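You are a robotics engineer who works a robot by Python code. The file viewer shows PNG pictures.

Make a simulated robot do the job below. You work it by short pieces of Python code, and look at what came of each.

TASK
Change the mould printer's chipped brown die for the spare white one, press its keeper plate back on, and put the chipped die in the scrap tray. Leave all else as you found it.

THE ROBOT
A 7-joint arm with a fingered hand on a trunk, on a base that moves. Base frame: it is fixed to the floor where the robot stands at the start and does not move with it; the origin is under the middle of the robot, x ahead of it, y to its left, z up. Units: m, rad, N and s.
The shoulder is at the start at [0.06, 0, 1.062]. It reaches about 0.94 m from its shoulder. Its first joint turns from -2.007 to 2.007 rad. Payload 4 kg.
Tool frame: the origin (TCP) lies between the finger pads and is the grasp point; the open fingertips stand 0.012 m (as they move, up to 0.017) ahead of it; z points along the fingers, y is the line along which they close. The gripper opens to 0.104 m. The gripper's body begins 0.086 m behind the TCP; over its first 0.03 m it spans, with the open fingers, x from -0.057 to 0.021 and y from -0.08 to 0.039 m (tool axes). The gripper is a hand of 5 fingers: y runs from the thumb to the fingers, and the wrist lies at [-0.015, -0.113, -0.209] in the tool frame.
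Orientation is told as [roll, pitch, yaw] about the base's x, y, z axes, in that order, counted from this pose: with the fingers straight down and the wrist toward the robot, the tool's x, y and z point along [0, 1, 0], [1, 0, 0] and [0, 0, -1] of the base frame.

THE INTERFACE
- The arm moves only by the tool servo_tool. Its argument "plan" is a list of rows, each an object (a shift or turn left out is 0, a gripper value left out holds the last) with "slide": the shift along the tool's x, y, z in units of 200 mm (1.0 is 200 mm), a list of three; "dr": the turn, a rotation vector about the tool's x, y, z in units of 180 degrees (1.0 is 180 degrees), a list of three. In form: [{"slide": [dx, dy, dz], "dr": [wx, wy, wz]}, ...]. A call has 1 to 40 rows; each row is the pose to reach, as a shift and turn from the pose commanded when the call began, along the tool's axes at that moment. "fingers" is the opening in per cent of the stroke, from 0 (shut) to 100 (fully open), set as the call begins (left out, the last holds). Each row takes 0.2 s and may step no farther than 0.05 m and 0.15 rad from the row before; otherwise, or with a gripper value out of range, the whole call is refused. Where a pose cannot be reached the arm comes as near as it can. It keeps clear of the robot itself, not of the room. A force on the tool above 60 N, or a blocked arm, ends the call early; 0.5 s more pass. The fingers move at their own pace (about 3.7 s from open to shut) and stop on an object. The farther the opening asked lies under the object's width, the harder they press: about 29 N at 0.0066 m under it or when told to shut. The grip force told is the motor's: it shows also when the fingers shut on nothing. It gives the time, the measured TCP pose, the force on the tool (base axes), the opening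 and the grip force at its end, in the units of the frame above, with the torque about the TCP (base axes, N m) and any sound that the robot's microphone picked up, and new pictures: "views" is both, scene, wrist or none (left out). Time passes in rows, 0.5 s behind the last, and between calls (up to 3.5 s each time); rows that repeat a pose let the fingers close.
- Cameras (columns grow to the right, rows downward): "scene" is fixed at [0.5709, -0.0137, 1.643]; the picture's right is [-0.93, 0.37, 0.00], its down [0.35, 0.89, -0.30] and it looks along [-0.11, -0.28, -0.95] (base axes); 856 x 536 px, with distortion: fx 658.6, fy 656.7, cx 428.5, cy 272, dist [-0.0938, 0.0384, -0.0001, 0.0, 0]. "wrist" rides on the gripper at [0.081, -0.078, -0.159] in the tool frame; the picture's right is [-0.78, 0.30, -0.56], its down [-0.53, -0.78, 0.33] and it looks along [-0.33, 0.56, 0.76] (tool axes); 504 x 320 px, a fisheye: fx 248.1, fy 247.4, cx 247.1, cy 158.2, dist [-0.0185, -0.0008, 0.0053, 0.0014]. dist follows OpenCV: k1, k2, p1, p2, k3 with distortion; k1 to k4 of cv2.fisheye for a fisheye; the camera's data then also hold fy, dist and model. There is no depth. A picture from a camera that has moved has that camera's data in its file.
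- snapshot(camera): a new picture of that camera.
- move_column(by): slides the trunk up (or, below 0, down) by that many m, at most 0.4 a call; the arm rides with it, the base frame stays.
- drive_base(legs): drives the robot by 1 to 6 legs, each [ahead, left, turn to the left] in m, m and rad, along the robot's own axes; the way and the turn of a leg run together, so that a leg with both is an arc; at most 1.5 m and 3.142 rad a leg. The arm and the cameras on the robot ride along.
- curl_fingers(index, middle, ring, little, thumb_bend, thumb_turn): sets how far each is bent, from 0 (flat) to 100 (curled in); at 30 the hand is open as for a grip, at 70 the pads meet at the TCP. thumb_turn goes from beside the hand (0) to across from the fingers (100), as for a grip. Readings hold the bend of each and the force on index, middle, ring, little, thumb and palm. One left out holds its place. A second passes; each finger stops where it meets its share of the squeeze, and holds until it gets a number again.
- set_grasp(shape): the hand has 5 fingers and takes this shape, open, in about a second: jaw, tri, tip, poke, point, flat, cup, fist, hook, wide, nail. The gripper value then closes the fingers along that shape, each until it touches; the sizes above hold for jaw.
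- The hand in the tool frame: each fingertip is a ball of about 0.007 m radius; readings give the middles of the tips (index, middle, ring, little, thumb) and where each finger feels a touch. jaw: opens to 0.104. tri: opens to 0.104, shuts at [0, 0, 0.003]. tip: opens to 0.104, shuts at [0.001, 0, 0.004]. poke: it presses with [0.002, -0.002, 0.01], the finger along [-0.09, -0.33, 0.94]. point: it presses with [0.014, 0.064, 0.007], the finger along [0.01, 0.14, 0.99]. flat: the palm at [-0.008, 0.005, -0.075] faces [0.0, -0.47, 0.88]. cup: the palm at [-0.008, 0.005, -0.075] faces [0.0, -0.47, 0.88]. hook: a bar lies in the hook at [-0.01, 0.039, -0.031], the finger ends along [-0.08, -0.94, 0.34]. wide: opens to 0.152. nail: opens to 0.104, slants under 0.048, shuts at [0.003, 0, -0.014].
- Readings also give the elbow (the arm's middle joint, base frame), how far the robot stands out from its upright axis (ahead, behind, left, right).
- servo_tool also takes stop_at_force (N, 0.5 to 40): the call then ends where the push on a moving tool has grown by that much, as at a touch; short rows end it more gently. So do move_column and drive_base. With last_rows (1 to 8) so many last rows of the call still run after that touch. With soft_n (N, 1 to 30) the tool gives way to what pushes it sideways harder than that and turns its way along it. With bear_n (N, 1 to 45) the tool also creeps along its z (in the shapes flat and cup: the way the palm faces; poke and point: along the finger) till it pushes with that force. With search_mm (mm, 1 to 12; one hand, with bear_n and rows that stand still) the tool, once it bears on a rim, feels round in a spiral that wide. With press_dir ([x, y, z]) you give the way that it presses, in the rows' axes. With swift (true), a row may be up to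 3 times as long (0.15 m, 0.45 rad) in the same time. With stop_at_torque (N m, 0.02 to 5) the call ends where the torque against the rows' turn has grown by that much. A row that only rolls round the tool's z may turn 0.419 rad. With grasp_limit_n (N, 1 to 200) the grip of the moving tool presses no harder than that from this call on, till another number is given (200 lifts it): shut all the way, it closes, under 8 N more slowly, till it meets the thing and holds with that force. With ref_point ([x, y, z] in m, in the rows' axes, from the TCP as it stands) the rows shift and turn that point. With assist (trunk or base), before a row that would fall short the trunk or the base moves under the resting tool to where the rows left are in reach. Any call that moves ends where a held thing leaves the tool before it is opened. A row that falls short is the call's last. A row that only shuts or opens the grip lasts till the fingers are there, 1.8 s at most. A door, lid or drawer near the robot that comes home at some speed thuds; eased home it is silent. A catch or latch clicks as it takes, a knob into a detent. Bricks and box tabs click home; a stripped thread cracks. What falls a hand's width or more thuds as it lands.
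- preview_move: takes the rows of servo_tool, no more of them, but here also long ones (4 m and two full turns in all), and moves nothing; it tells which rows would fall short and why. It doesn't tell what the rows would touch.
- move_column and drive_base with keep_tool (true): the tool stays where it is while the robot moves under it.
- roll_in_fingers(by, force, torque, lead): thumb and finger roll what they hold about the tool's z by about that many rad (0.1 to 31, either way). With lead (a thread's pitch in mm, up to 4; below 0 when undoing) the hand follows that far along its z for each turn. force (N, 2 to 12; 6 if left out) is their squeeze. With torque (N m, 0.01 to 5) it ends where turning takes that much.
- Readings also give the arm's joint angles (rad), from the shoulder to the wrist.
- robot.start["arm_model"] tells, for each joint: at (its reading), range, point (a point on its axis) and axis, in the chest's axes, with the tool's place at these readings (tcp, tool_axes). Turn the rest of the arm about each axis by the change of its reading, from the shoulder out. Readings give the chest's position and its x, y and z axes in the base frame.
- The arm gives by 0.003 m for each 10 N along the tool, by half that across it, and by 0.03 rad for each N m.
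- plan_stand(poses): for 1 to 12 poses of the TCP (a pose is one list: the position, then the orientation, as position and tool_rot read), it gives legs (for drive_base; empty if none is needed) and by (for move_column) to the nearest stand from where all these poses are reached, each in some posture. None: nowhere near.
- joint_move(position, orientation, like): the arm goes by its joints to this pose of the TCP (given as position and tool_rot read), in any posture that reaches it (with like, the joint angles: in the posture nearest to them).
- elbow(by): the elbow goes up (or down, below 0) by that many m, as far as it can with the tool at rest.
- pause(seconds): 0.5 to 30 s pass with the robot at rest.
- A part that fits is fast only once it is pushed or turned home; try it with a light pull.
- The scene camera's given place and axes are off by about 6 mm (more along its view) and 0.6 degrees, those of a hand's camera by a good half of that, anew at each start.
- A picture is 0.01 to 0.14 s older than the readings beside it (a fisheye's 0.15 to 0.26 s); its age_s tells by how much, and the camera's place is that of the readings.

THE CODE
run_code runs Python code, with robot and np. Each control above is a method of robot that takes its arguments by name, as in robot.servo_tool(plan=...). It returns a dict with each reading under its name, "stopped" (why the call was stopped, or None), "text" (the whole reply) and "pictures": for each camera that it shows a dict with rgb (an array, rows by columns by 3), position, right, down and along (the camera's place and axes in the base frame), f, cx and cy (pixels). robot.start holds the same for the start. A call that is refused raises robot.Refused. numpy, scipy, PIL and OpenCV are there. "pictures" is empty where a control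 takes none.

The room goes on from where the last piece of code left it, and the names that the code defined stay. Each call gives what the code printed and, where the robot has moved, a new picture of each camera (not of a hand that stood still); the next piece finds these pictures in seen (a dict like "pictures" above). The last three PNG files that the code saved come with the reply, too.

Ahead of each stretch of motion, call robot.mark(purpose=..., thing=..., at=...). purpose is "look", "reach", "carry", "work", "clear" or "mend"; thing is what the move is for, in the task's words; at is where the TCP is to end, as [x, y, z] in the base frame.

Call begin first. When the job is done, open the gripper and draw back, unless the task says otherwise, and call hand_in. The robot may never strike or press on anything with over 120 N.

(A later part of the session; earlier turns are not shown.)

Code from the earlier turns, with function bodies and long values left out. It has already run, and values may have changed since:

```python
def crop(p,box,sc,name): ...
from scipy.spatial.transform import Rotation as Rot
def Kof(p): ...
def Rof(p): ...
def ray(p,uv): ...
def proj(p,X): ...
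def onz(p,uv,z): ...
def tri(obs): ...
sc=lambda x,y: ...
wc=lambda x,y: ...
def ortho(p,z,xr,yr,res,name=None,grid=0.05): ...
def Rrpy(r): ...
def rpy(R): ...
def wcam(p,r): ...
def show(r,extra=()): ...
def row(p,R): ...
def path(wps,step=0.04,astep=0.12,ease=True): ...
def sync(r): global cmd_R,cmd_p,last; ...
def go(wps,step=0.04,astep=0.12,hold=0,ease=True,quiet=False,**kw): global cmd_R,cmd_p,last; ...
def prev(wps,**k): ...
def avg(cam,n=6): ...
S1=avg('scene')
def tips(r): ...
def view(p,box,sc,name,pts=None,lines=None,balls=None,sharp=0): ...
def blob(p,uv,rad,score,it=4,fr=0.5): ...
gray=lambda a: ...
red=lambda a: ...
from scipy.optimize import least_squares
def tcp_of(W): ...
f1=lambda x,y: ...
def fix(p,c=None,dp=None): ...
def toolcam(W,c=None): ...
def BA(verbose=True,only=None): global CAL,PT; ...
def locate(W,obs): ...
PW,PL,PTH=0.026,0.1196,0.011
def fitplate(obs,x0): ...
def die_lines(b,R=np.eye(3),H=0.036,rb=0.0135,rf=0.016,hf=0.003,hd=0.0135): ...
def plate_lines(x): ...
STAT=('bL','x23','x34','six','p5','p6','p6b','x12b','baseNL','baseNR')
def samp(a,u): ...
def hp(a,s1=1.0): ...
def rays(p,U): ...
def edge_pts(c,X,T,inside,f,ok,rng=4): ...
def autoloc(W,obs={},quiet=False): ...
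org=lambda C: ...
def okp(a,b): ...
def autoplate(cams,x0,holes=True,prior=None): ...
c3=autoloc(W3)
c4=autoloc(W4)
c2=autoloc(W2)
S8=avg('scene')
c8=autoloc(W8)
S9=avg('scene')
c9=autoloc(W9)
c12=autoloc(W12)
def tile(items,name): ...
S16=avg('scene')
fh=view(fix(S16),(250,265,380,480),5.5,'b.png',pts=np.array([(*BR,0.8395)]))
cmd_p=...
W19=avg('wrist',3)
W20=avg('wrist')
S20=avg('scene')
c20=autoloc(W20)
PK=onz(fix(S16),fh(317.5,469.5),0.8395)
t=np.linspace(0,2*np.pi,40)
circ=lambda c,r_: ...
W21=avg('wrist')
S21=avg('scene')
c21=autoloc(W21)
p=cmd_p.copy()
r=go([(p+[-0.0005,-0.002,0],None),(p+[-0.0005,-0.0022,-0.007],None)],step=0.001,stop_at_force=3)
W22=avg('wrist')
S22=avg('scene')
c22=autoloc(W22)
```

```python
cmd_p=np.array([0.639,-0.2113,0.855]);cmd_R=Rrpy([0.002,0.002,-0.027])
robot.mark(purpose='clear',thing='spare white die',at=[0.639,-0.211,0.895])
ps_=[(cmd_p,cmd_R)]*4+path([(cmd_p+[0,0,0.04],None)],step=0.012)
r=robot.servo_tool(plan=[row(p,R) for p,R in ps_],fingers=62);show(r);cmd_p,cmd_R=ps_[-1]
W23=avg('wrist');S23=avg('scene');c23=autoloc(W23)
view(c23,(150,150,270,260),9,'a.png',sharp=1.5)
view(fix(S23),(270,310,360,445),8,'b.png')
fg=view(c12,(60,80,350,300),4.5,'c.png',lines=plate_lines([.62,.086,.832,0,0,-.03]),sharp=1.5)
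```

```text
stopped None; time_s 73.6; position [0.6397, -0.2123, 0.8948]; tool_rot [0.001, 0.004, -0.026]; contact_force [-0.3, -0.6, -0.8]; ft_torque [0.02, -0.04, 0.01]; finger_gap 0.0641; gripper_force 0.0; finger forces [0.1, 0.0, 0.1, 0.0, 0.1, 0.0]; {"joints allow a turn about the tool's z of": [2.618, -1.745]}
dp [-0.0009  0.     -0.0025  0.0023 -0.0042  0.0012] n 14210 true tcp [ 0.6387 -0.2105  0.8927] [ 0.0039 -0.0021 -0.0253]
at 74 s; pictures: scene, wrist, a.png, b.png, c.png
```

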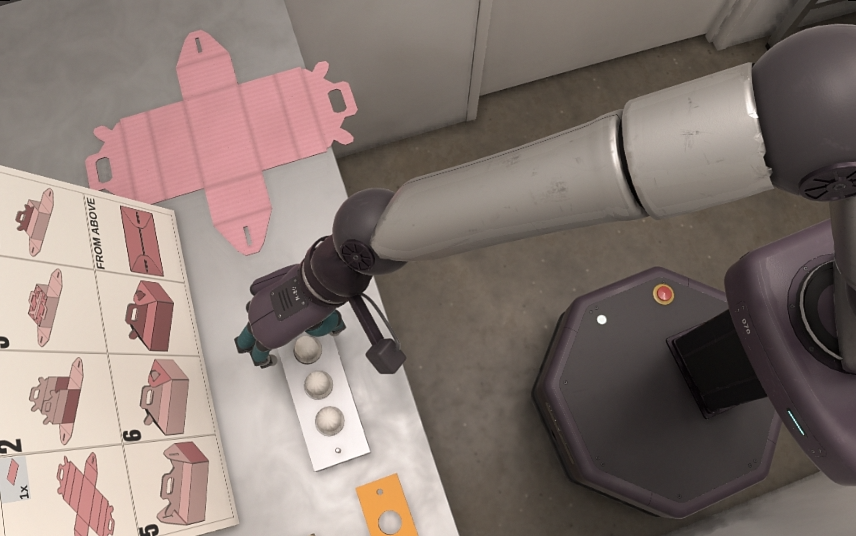

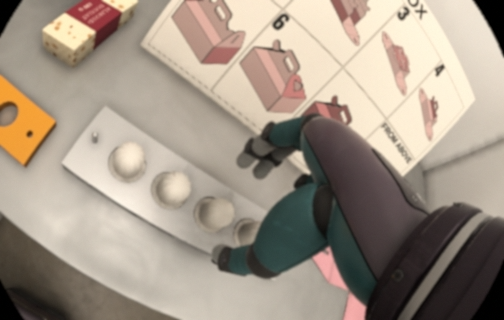

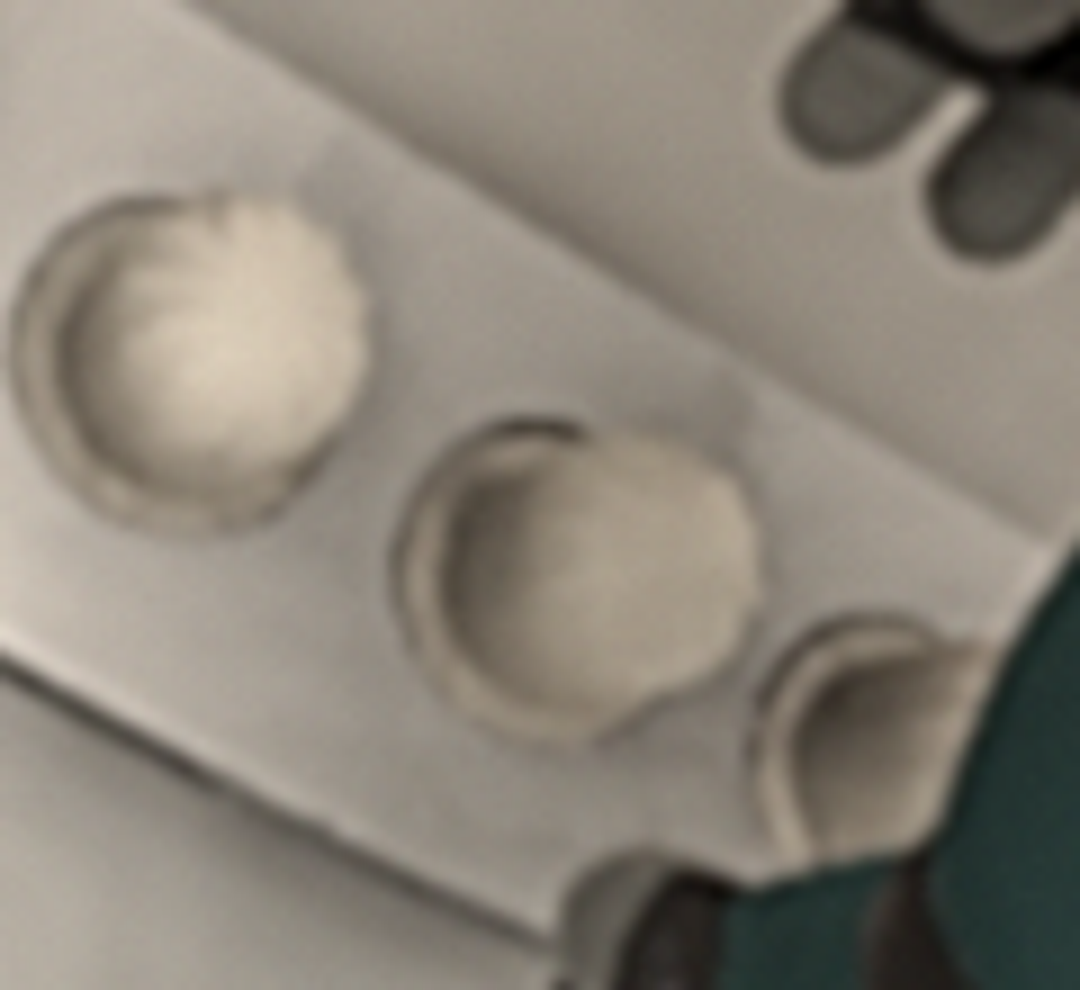

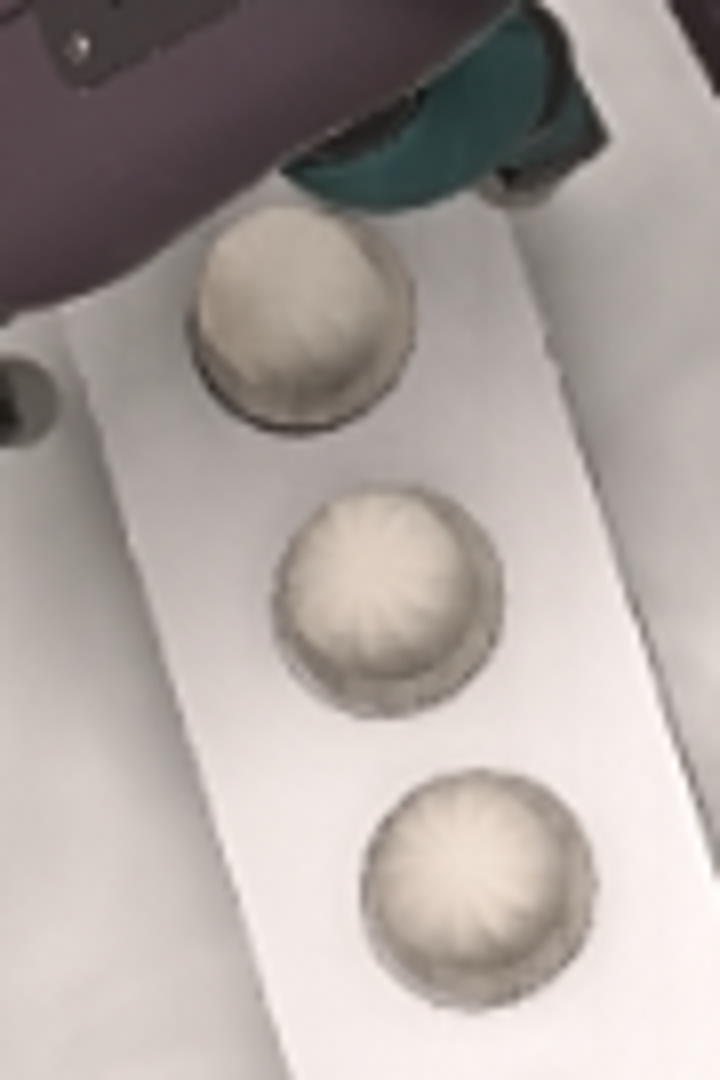

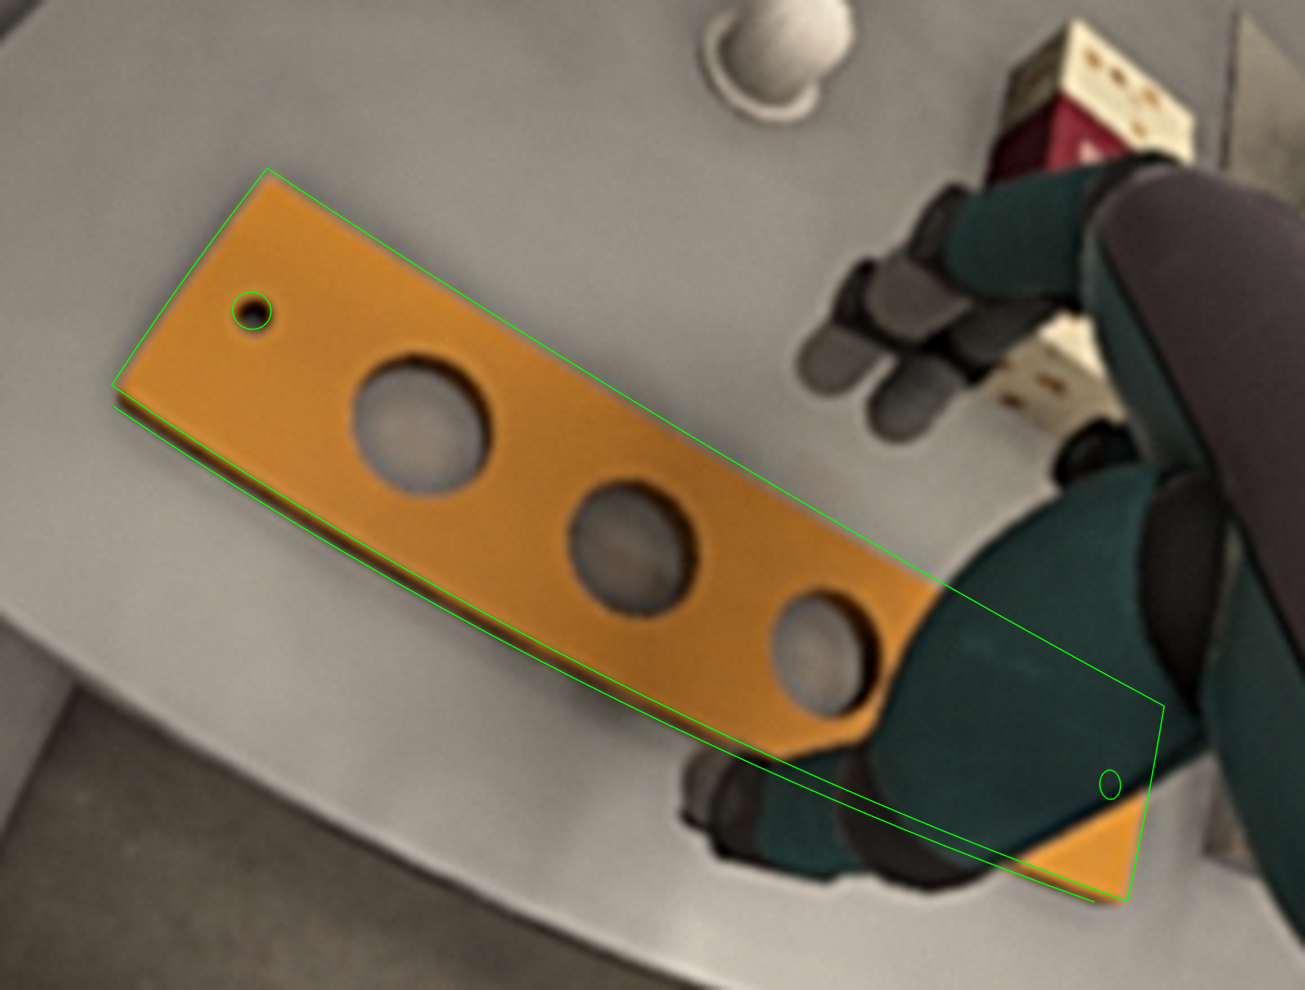

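```python
robot.mark(purpose='reach',thing='keeper plate',at=[0.62,0.086,0.833])
r=go([((0.633,-0.12,0.905),(0,-0.01,-0.03)),((0.622,0.05,0.89),(0,-0.03,-0.03)),((0.6195,0.086,0.858),None)],step=0.035)
W24=avg('wrist');S24=avg('scene',10);r24=r;c24=autoloc(W24)
HY=[-.069,-.023,.023,.069];HR=.0147;PTH=.0105
def okp(a,b): return (a[0]-a[2])/a[0]>.5 and a[0]>70 and (b[0]-b[2])<.4*(a[0]-a[2]) and b[0]>=b[1]-2
def autoplate(cams,x0,prior=None):
    x=np.r_[x0,0,HR];x0=np.array(x0,float)
    M=[];T=[];I=[];K=[]
    for s1 in(-1,1):
        for y in np.linspace(-PL+.004,PL-.004,50): M.append((s1*PW,y,0));T.append((0,1,0));I.append((-s1,0,0));K.append(0 if s1>0 else 3)
        for xx in np.linspace(-PW+.004,PW-.004,14): M.append((xx,s1*PL,0));T.append((1,0,0));I.append((0,-s1,0));K.append(0)
    for y in HY:
        for a in np.arange(24)*np.pi/12: M.append((HR*np.cos(a),y+HR*np.sin(a),0));T.append((-np.sin(a),np.cos(a),0));I.append((np.cos(a),np.sin(a),0));K.append(1)
    M,T,I,K=map(np.array,(M,T,I,K))
    for it in range(5):
        R=Rot.from_euler('xyz',x[3:6]).as_matrix();E=[];Hs=[]
        for c in cams:
            cl=R.T@(c['position']-x[:3]);vis=((cl-M)*-I).sum(1)/np.linalg.norm(cl-M,axis=1)
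            e=edge_pts(c,x[:3]+M@R.T,T@R.T,I@R.T,org,okp,(7 if it<2 else 4) if c['model']=='fisheye' else (5 if it<2 else 2.5))
            if e:
                ii=np.array([i for i,_,_ in e]);E.append((c,ii,np.array([u for _,u,_ in e]),np.array([n for _,_,n in e]),np.where(vis[ii]>.03,.4,1.)))
            if it>=2:
                for y in(-.1058,.1058):
                    u=proj(c,x[:3]+R@[0,y,0])[0]
                    if not(8<u[0]<c['rgb'].shape[1]-8 and 8<u[1]<c['rgb'].shape[0]-8): continue
                    t=np.linspace(0,2*np.pi,16);ring=proj(c,x[:3]+np.c_[.007*np.cos(t),y+.007*np.sin(t),0*t]@R.T)
                    if samp(org(c['rgb'].astype(float)),ring).min()<80: continue
                    Hs.append((c,np.array([0,y,0]),blob(c,u,np.linalg.norm(ring-u,axis=1).mean(),lambda a:-org(a))))
        def res(x):
            R=Rot.from_euler('xyz',x[3:6]).as_matrix();MM=M+I*((K==1)*(x[7]-HR))[:,None]
            return np.concatenate([w*(((proj(c,x[:3]+MM[ii]@R.T)-U)*Nn).sum(1)-x[6]*(c['model']=='fisheye')) for c,ii,U,Nn,w in E]+[2*(proj(c,x[:3]+R@m_)[0]-u) for c,m_,u in Hs]+[(x[:6]-x0)/(np.array([.02]*3+[.3]*3) if prior is None else prior),[x[6],(x[7]-HR)/.002]])
        S=least_squares(res,x,x_scale=[.01]*6+[1,.01],loss='cauchy',f_scale=1.5 if it<2 else .4);x=S.x
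    print('plate',x,'n',len(S.fun),len(Hs),'med',np.median(abs(S.fun)).round(2),'sd',.3*np.sqrt(np.diag(np.linalg.inv(S.jac.T@S.jac)))[:6])
    return x[:6]
def plate_lines(x):
    R=Rot.from_euler('xyz',x[3:6]).as_matrix();C=[(-PW,-PL),(-PW,PL),(PW,PL),(PW,-PL)]
    L=[np.linspace((*C[i],0),(*C[(i+1)%4],0),25) for i in range(4)]+[circ((0,y,0),.0036) for y in(-.1058,.1058)]+[circ((0,y,0),HR) for y in HY]
    return [np.array(x[:3])+l@R.T for l in L]
PR=autoplate([c24,fix(S24)],[.62,.086,.832,0,0,-.03]);autoplate([c24],PR);autoplate([c12,c23],PR)
P0=autoplate([fix(S1),c4],[.639,-.187,.85,0,0,-.033]);autoplate([c4],P0);autoplate([fix(S1),c2,c3],P0)
autoplate([c8,fix(S8)],[.639,-.187,.862,0,0,-.033]);autoplate([c9,fix(S9)],[.638,-.188,.903,-0.03,0,-.02])
Ls=[circ(np.array([.6392,-.1871,.8395])+y*np.array([.032,1,0]),.0175) for y in HY]
view(fix(S24),(270,290,360,445),8,'b.png',pts=np.array([np.array([.6392,-.1871,.871])+y*np.array([.032,1,0]) for y in HY]))
```

```text
stopped None; time_s 77.0; position [0.6205, 0.0863, 0.8575]; tool_rot [-0.003, -0.03, -0.031]; contact_force [-0.3, 0.1, 0.1]; ft_torque [0.01, 0.01, 0.04]; finger_gap 0.0641; gripper_force 0.0; finger forces [0.1, 0.1, 0.0, 0.1, 0.0, 0.0]; {"joints allow a turn about the tool's z of": [2.967, -3.491]}
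   err [ 0.001   0.0003 -0.0005]
dp [ 0.0012 -0.0001 -0.0008  0.0028 -0.0026 -0.0035] n 6802 true tcp [0.6205 0.0869 0.8559] [-0.0024 -0.0383 -0.0314]
plate [ 0.6191  0.0856  0.8304 -0.005  -0.0228 -0.0419  0.1541  0.0134] n 204 2 med 0.12 sd [0.0001 0.0001 0.0002 0.002  0.0068 0.001 ]
plate [ 0.62    0.0853  0.8294  0.0005  0.006  -0.0345 -0.2763  0.0138] n 144 1 med 0.06 sd [0.0001 0.0001 0.0003 0.0019 0.0073 0.0014]
plate [ 0.6188  0.0855  0.8308 -0.0021 -0.017  -0.0398  0.1648  0.0133] n 197 2 med 0.13 sd [0.0001 0.0001 0.0002 0.0019 0.0066 0.001 ]
plate [ 0.6391 -0.187   0.849  -0.0016  0.002  -0.0328 -0.2711  0.0141] n 320 3 med 0.1 sd [0.0001 0.0001 0.0002 0.0027 0.0056 0.0007]
plate [ 0.6393 -0.1869  0.8482  0.002   0.0112 -0.033  -0.5474  0.0143] n 115 1 med 0.08 sd [0.0002 0.0001 0.0003 0.0019 0.0069 0.0015]
plate [ 0.6391 -0.1869  0.849   0.002   0.0033 -0.0324 -0.1016  0.014 ] n 445 4 med 0.11 sd [0.     0.0001 0.0002 0.0014 0.0046 0.0006]
plate [ 0.6378 -0.1871  0.8606 -0.019  -0.0331 -0.0408 -0.2022  0.0139] n 270 3 med 0.12 sd [0.0001 0.0001 0.0002 0.0023 0.0057 0.0008]
plate [ 0.6369 -0.188   0.9016 -0.037  -0.0406 -0.0224 -0.4971  0.0138] n 251 3 med 0.13 sd [0.0001 0.0001 0.0002 0.002  0.0065 0.0006]
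at 77 s; pictures: scene, wrist, b.png
```

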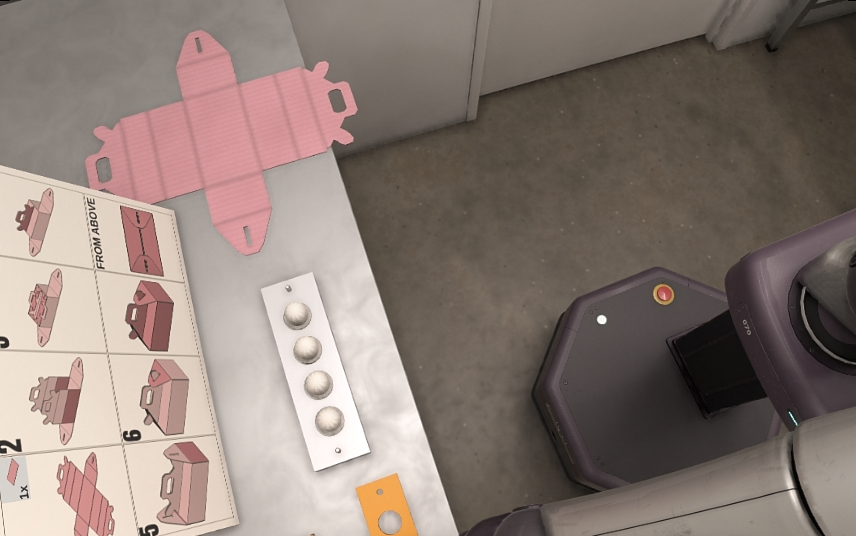

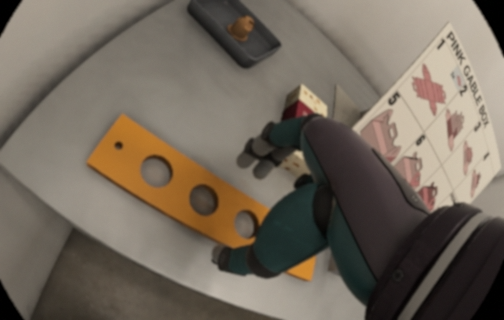

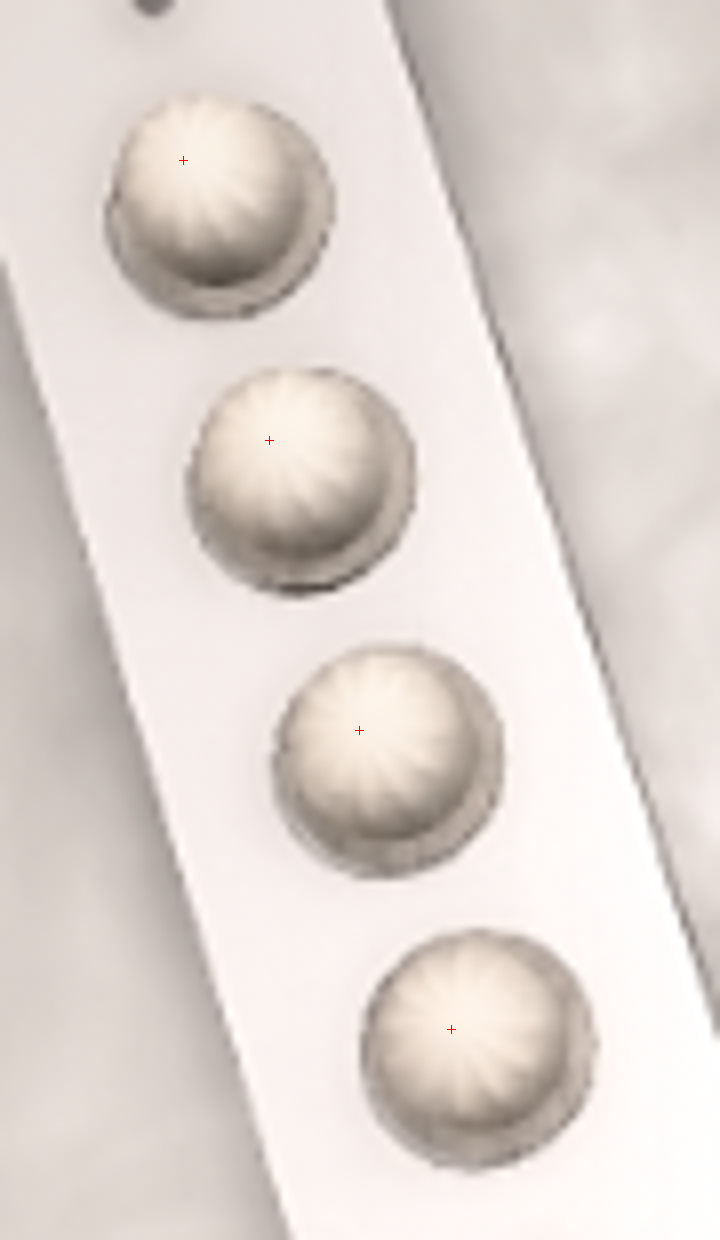

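```python
HR=.014
robot.mark(purpose='reach',thing='keeper plate',at=[0.6195,0.0855,0.832])
r=go([((0.6185,0.085,0.8332),(0,-0.02,-0.037))],step=0.004,stop_at_force=2,fingers=57)
r=go([],hold=7,fingers=35,grasp_limit_n=7)
W25=avg('wrist');S25=avg('scene');r25=r;c25=autoloc(W25);print(r['fingertips'])
P25=autoplate([c25,fix(S25)],PR);autoplate([c25],PR)
```

```text
stopped None; time_s 79.0; position [0.6181, 0.0839, 0.8344]; tool_rot [-0.003, -0.022, -0.039]; contact_force [0.0, 0.0, 0.3]; ft_torque [0.02, -0.02, 0.01]; finger_gap 0.0587; gripper_force 0.1; finger forces [0.0, 0.0, 0.0, 0.1, 0.0, 0.1]; {"joints allow a turn about the tool's z of": [2.967, -3.491]}
   err [-0.0004 -0.0011  0.0012]
stopped None; time_s 81.2; position [0.6183, 0.0838, 0.8344]; tool_rot [-0.003, -0.022, -0.039]; contact_force [0.3, 0.2, 0.3]; ft_torque [-0.02, -0.03, 0.04]; finger_gap 0.0479; gripper_force 7.5; finger forces [2.5, 3.6, 0.1, 0.1, 6.1, 0.0]; {'mean force': [0.02, 0.09, 0.07], 'touch': [[0.0092, 0.0267, 0.0051], [-0.0088, 0.0268, 0.0054], None, None, [-0.0003, -0.0247, 0.0043]], "joints allow a turn about the tool's z of": [2.967, -3.491]}
   err [-0.0002 -0.0012  0.0012]
dp [-0.0008  0.0014 -0.0017  0.0017 -0.0006 -0.0021] n 8208 true tcp [0.6189 0.0848 0.8334] [-0.0005 -0.0249 -0.0401]
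[[0.009, 0.0319, 0.005], [-0.0092, 0.0318, 0.0044], [-0.0252, -0.0033, -0.065], [-0.0369, -0.0055, -0.0697], [-0.0001, -0.0314, 0.0033]]
plate [ 0.6175  0.0864  0.8308 -0.0014 -0.0057 -0.0451 -0.0037  0.0135] n 198 2 med 0.1 sd [0.0001 0.0001 0.0002 0.0016 0.0054 0.0008]
plate [ 0.618   0.0862  0.8302  0.0013  0.0076 -0.0408 -0.288   0.0137] n 136 1 med 0.07 sd [0.0001 0.0001 0.0002 0.0016 0.0061 0.0013]
at 81 s; pictures: scene, wrist
```

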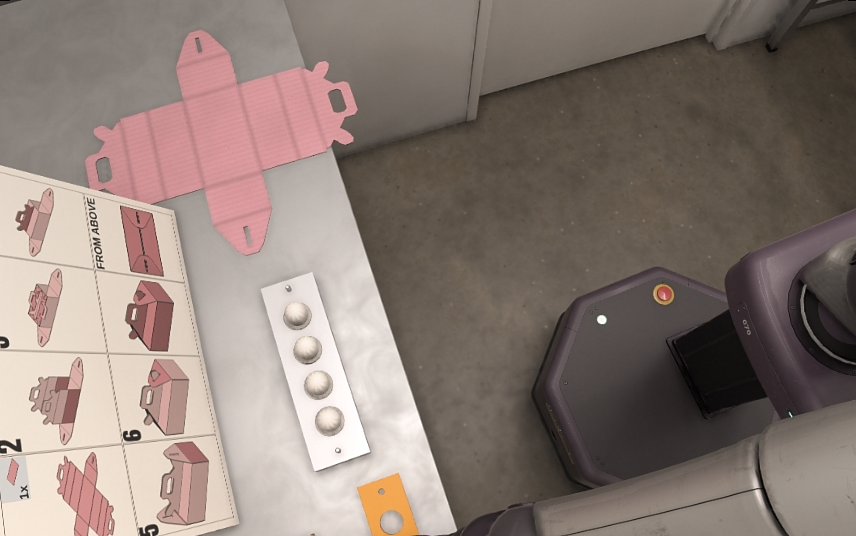

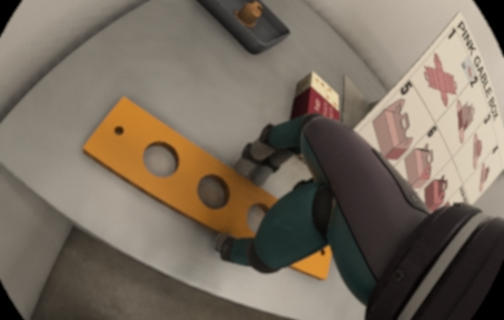

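```python
robot.mark(purpose='mend',thing='keeper plate',at=[0.6185,0.086,0.8315])
r=go([(cmd_p+[-0.0003,0.0002,0],None)],hold=1,fingers=56,quiet=True)
r=go([(cmd_p+[-0.0003,0.0012,-0.0028],None)],step=0.001,stop_at_force=2)
r=go([],hold=6,fingers=35,grasp_limit_n=7)
W25=avg('wrist');S25=avg('scene');r25=r;c25=autoloc(W25);print(r['fingertips'])
P25=autoplate([c25,fix(S25)],PR);autoplate([c25],PR)
```

```text
stopped stopped in row 5: the force on the tool changed by as much as was asked; the commanded pose now lies on the row's line, as far along as the tool got; time_s 84.3; position [0.6185, 0.0845, 0.8331]; tool_rot [-0.002, -0.021, -0.039]; contact_force [-0.3, 0.2, -0.5]; ft_torque [-0.01, 0.04, 0.02]; finger_gap 0.0578; gripper_force 0.0; finger forces [0.0, 0.0, 0.0, 0.0, 0.2, 0.1]; {"joints allow a turn about the tool's z of": [2.967, -3.491], 'stopped in row 5': "the force on the tool changed by as much as was asked; the commanded pose now lies on the row's line, as far along as the tool got"}
   err [0. 0. 0.]
stopped None; time_s 86.2; position [0.6181, 0.0848, 0.8332]; tool_rot [-0.002, -0.021, -0.039]; contact_force [0.1, 0.6, 0.4]; ft_torque [0.0, 0.01, 0.0]; finger_gap 0.0478; gripper_force 7.3; finger forces [3.3, 3.0, 0.0, 0.0, 6.4, 0.1]; {'mean force': [0.03, 0.19, -0.02], 'touch': [[0.0088, 0.0259, 0.0045], [-0.0091, 0.0262, 0.004], None, None, [0.0, -0.026, 0.0029]], "joints allow a turn about the tool's z of": [2.967, -3.491]}
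   err [-0.0004  0.0003  0.0001]
dp [-0.001  -0.0006  0.0007  0.0021 -0.0013 -0.0011] n 8267 true tcp [0.6188 0.0854 0.832 ] [-0.0009 -0.0249 -0.04  ]
[[0.009, 0.0306, 0.0035], [-0.0091, 0.0314, 0.0039], [-0.0254, -0.0051, -0.065], [-0.0368, -0.0053, -0.0699], [-0.0003, -0.0326, 0.0029]]
plate [ 0.6167  0.0865  0.8307 -0.0012 -0.0044 -0.0381 -0.079   0.0136] n 196 2 med 0.07 sd [0.0001 0.     0.0002 0.0015 0.0051 0.0008]
plate [ 0.6171  0.0864  0.8302  0.0011  0.0066 -0.0349 -0.3065  0.0138] n 135 1 med 0.06 sd [0.0001 0.0001 0.0002 0.0016 0.0061 0.0013]
at 86 s; pictures: scene, wrist
```

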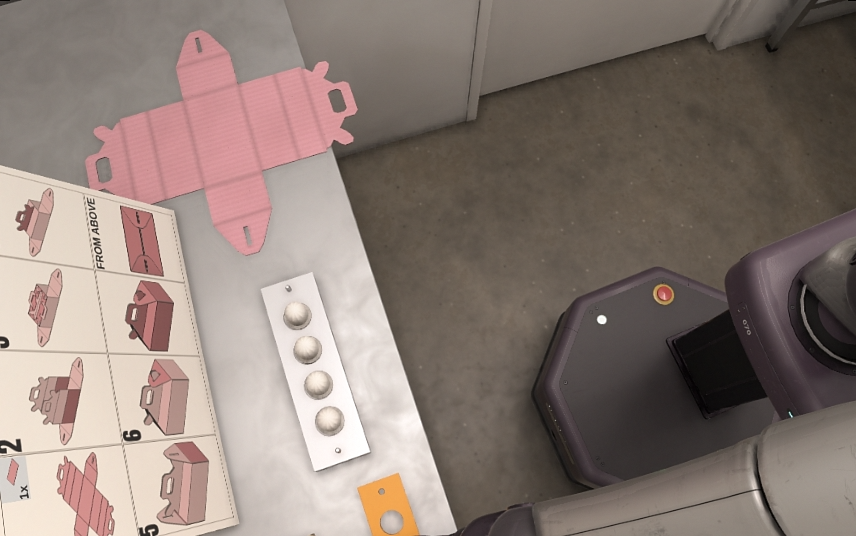

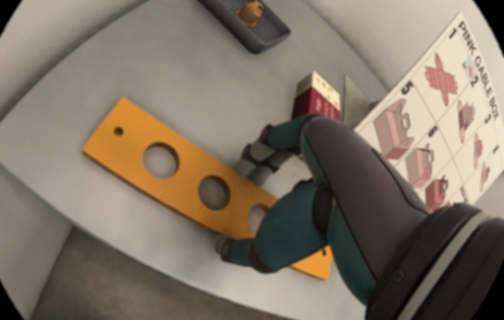

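```python
robot.mark(purpose='carry',thing='keeper plate',at=[0.6405,-0.1877,0.855])
r=go([(cmd_p+[0,0,0.02],None)],step=0.006)
W26=avg('wrist',3);c26=autoloc(W26);P26=autoplate([c26],P25+[0,0,.02,0,0,0])
if abs(P26[3])<0.04 and abs(P26[4])<0.1 and P26[2]>0.846 and not r['stopped']:
    r=go([((0.62,0.075,0.885),None),((0.625,0.02,0.906),None),((0.64,-0.17,0.906),(0,-0.02,-0.034)),((0.6403,-0.1882,0.893),None)],step=0.022)
    W27=avg('wrist');S27=avg('scene');r27=r;c27=autoloc(W27);print(r['fingertips'])
    P27=autoplate([c27,fix(S27)],[.639,-.187,.891,0,0,-.033]);autoplate([c27],P27)
    fg=view(c27,(60,60,360,300),4,'a.png',pts=np.array([PT[k] for k in STAT]),lines=plate_lines(P27),sharp=1.5)
    fh=view(fix(S27),(230,245,400,485),5,'b.png',pts=np.array([PT[k] for k in('baseNL','baseNR')]),lines=plate_lines(P27))
```

```text
stopped None; time_s 87.6; position [0.6174, 0.0853, 0.8522]; tool_rot [-0.002, -0.021, -0.039]; contact_force [-0.5, 0.2, -1.2]; ft_torque [0.01, -0.05, 0.01]; finger_gap 0.0478; gripper_force 7.1; finger forces [3.2, 3.1, 0.0, 0.0, 6.3, 0.0]; {'touch': [[0.01, 0.0261, 0.0039], [-0.0087, 0.0262, 0.0037], None, None, [-0.0004, -0.0264, 0.0025]], "joints allow a turn about the tool's z of": [2.967, -3.491]}
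   err [-0.0011  0.0008 -0.0009]
dp [ 0.0019 -0.0006 -0.0017  0.0021 -0.0043 -0.0028] n 7756 true tcp [0.6196 0.0841 0.8496] [-0.0014 -0.0277 -0.0408]
plate [ 0.6177  0.0849  0.8477  0.0108  0.0019 -0.0297 -0.4022  0.0138] n 134 1 med 0.1 sd [0.0002 0.0001 0.0003 0.0018 0.0069 0.0015]
stopped None; time_s 91.9; position [0.6393, -0.1891, 0.893]; tool_rot [0.001, -0.021, -0.039]; contact_force [0.0, -0.5, -1.4]; ft_torque [-0.01, 0.02, 0.02]; finger_gap 0.0471; gripper_force 6.8; finger forces [3.2, 3.3, 0.0, 0.0, 6.5, 0.0]; {'touch': [[0.0096, 0.026, 0.0031], [-0.0094, 0.0267, 0.0043], None, None, [-0.0012, -0.0261, 0.0026]], "joints allow a turn about the tool's z of": [2.618, -1.92]}
   err [-0.001  -0.0009  0.    ]
dp [ 0.0007 -0.0001 -0.0012  0.0038 -0.0039  0.0012] n 14121 true tcp [ 0.6395 -0.1883  0.8915] [ 0.0014 -0.0283 -0.0364]
[[0.009, 0.0306, 0.0035], [-0.0078, 0.0311, 0.0042], [-0.0249, -0.0038, -0.0653], [-0.0368, -0.0053, -0.0699], [-0.001, -0.0317, 0.0037]]
plate [ 0.6378 -0.1877  0.8896  0.0132 -0.0171 -0.0161 -0.2106  0.0135] n 260 3 med 0.09 sd [0.0001 0.0001 0.0002 0.0016 0.0055 0.0007]
plate [ 0.6379 -0.1878  0.889   0.0176  0.0004 -0.0151 -0.5167  0.0138] n 115 1 med 0.08 sd [0.0002 0.0001 0.0003 0.0018 0.0082 0.0015]
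at 92 s; pictures: scene, wrist, a.png, b.png
```

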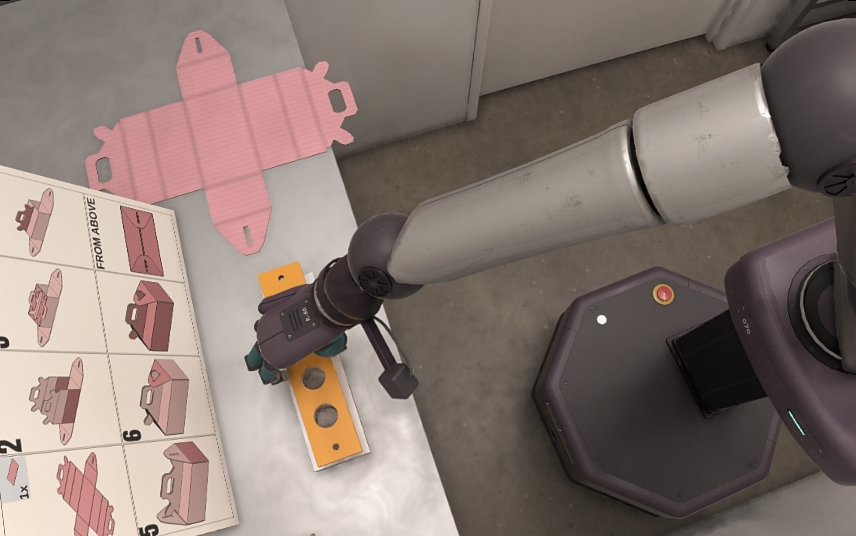

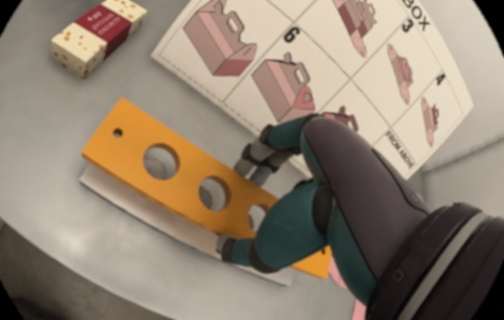

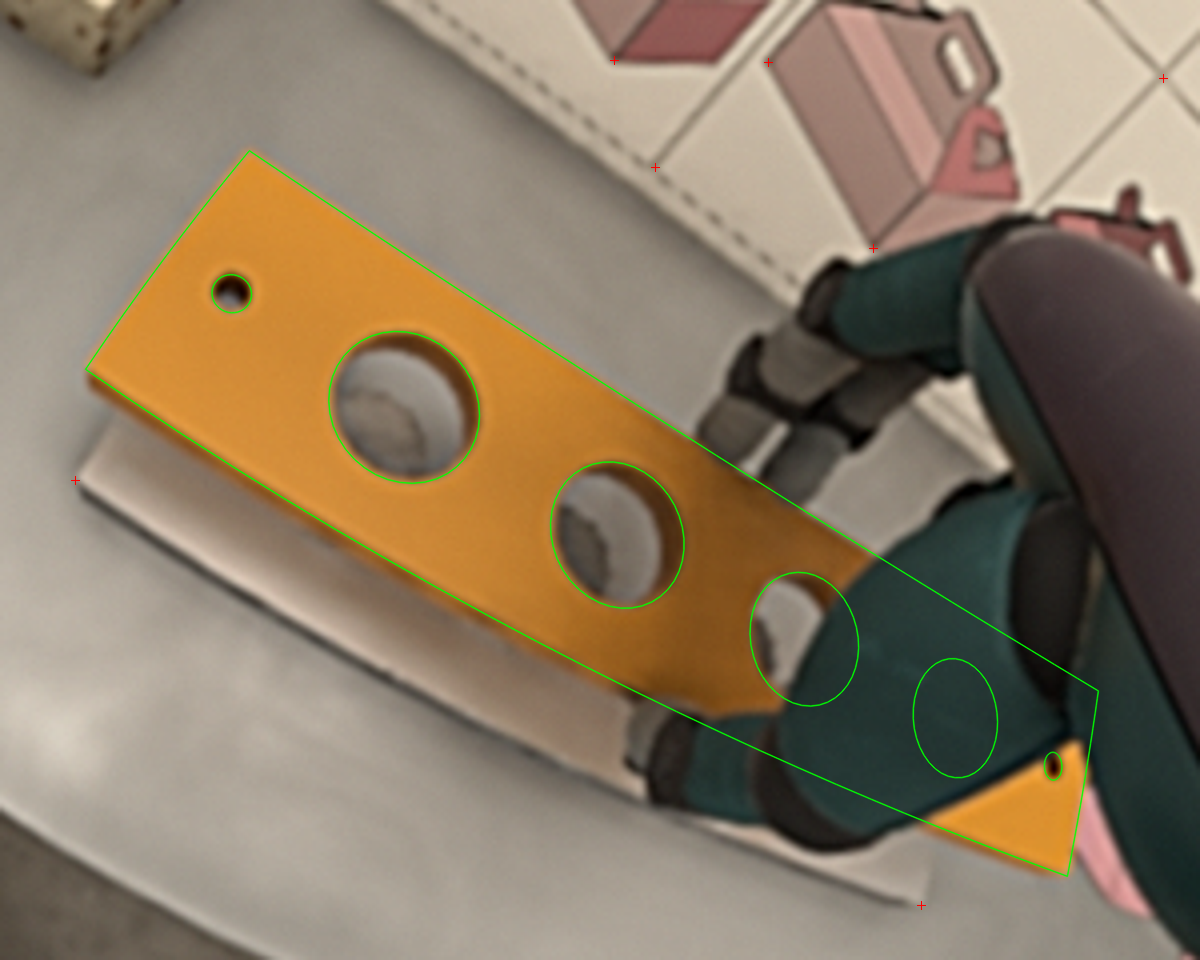

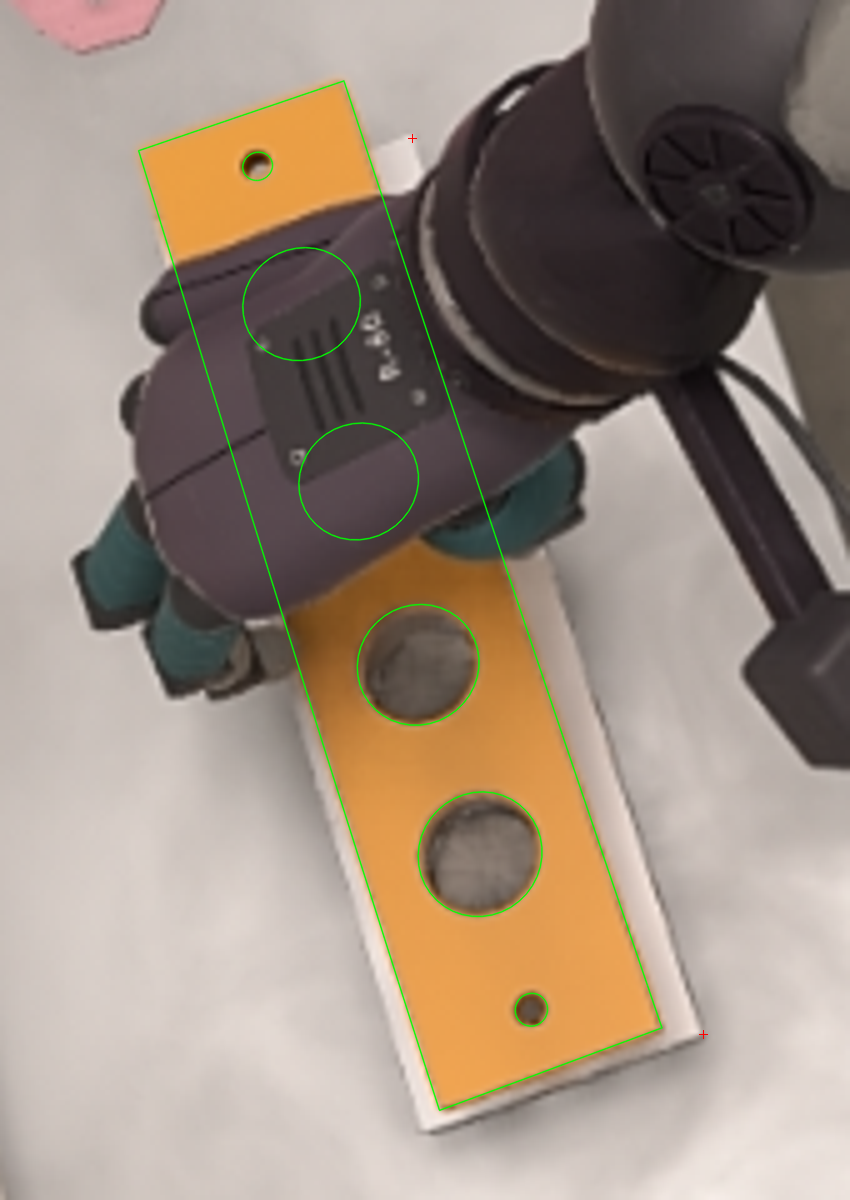

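```python
HOME=np.array([0.6391,-0.187,0.849,0,0,-0.0327])
def corr(P,z):
    D=Rot.from_euler('xyz',HOME[3:]).as_matrix()@Rot.from_euler('xyz',P[3:]).as_matrix().T
    return (cmd_p+np.r_[HOME[:2],z]-P[:3],D@cmd_R)
robot.mark(purpose='carry',thing='keeper plate',at=[0.641,-0.1877,0.855])
P27[4]=-0.012
r=go([corr(P27,0.880),corr(P27,0.868)],step=0.003,stop_at_force=2.5)
W28=avg('wrist');S28=avg('scene');r28=r;c28=autoloc(W28)
P28=autoplate([c28,fix(S28)],[.639,-.187,.868,0,0,-.033]);autoplate([c28],P28)
fg=view(c28,(60,60,360,300),4,'a.png',pts=np.array([PT[k] for k in STAT]),sharp=1.5)
```

```text
stopped None; time_s 94.2; position [0.6427, -0.1878, 0.8697]; tool_rot [-0.008, -0.009, -0.049]; contact_force [-0.2, -0.6, -0.3]; ft_torque [0.0, -0.01, -0.01]; finger_gap 0.0478; gripper_force 7.2; finger forces [3.3, 3.1, 0.0, 0.1, 6.7, 0.0]; {'touch': [[0.0091, 0.0262, 0.0041], [-0.0092, 0.0263, 0.0038], None, None, [0.0007, -0.0262, 0.0024]], "joints allow a turn about the tool's z of": [2.618, -1.92]}
   err [ 0.0011 -0.0003 -0.0017]
dp [ 0.0002  0.0001  0.0003  0.0033 -0.0051  0.0003] n 14784 true tcp [ 0.6425 -0.186   0.8696] [-0.0055 -0.0153 -0.0454]
plate [ 0.6406 -0.1852  0.8685 -0.0006  0.0095 -0.0448 -0.2221  0.0136] n 269 3 med 0.1 sd [0.0001 0.0001 0.0002 0.0015 0.0059 0.0008]
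plate [ 0.6405 -0.1852  0.8684 -0.0012  0.0241 -0.0511 -0.1709  0.0136] n 113 1 med 0.08 sd [0.0001 0.0001 0.0002 0.0016 0.006  0.0015]
at 94 s; pictures: scene, wrist, a.png
```

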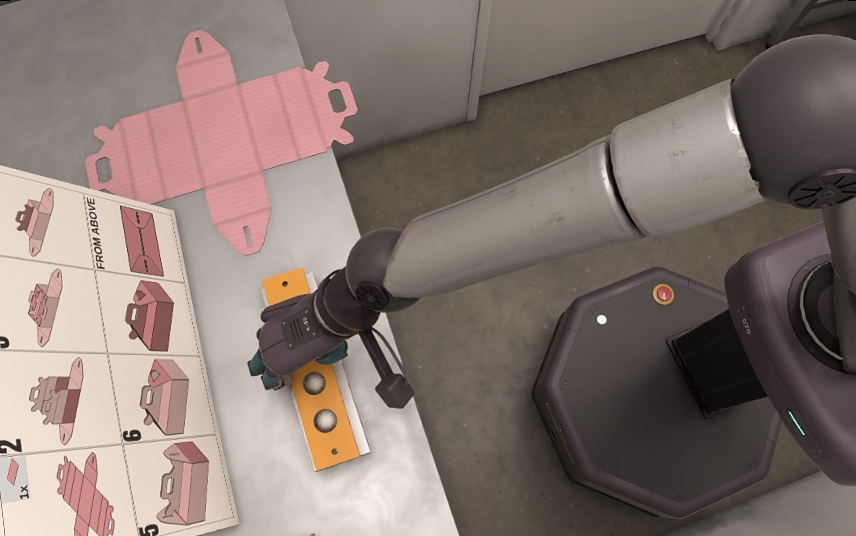

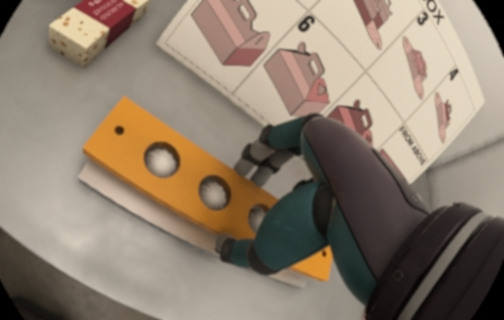

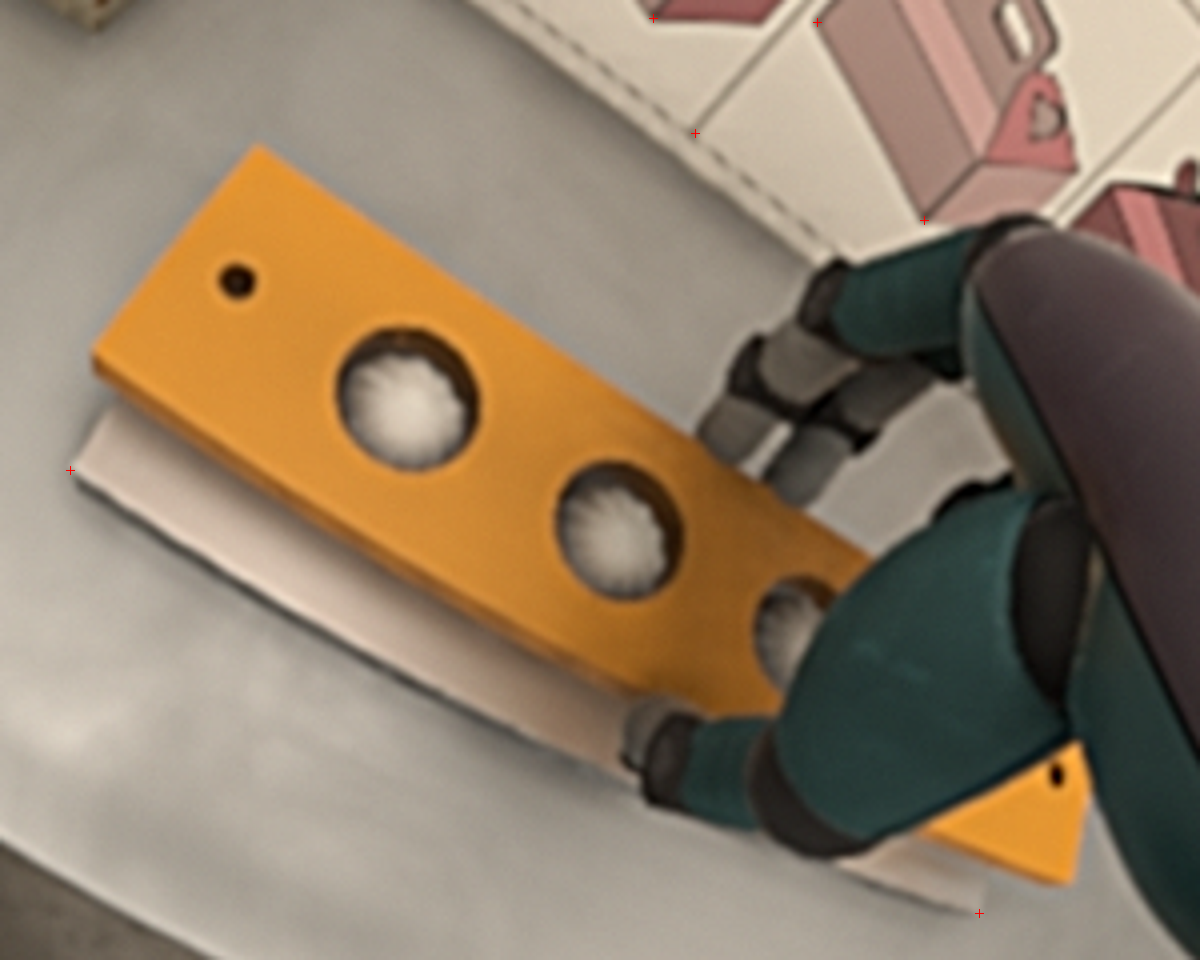

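```python
robot.mark(purpose='carry',thing='keeper plate',at=[0.641,-0.1878,0.855])
Pq=P28.copy();Pq[3]=0;Pq[4]=0.005;Pq[5]=-0.040
r=go([corr(Pq,0.867),corr(Pq,0.861)],step=0.0015,stop_at_force=2.5)
W29=avg('wrist');S29=avg('scene');r29=r;c29=autoloc(W29)
P29=autoplate([c29,fix(S29)],[.639,-.187,.861,0,0,-.033]);autoplate([c29],P29)
fg=view(c29,(60,60,360,300),4,'a.png',pts=np.array([PT[k] for k in STAT]),sharp=1.5)
tile([(fix(S29),PT['dowL'],20,12,dict(pts=np.array([PT['dowL']]))),(fix(S29),PT['dowR'],20,12,dict(pts=np.array([PT['dowR']])))],'b.png')
```

```text
stopped None; time_s 96.1; position [0.6393, -0.1904, 0.863]; tool_rot [-0.01, -0.018, -0.047]; contact_force [0.4, -0.2, -0.6]; ft_torque [-0.03, 0.0, 0.0]; finger_gap 0.0476; gripper_force 7.3; finger forces [3.6, 3.5, 0.0, 0.0, 6.6, 0.1]; {'touch': [[0.009, 0.0262, 0.0039], [-0.0095, 0.0268, 0.0041], None, None, [0.0006, -0.0261, 0.0034]], "joints allow a turn about the tool's z of": [2.793, -1.92]}
   err [-0.0009 -0.0011 -0.0009]
dp [ 0.0009  0.0006 -0.0018  0.0032 -0.0032  0.0001] n 14474 true tcp [ 0.64   -0.1874  0.8618] [-0.0087 -0.0232 -0.045 ]
plate [ 0.6383 -0.1867  0.8605 -0.0115  0.0013 -0.0394 -0.102   0.0137] n 275 3 med 0.13 sd [0.0001 0.0001 0.0002 0.0015 0.0055 0.0007]
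plate [ 0.6384 -0.1867  0.8601 -0.0109  0.0089 -0.04   -0.322   0.0139] n 127 1 med 0.12 sd [0.0001 0.0001 0.0002 0.0017 0.0063 0.0014]
at 96 s; pictures: scene, wrist, a.png, b.png
```

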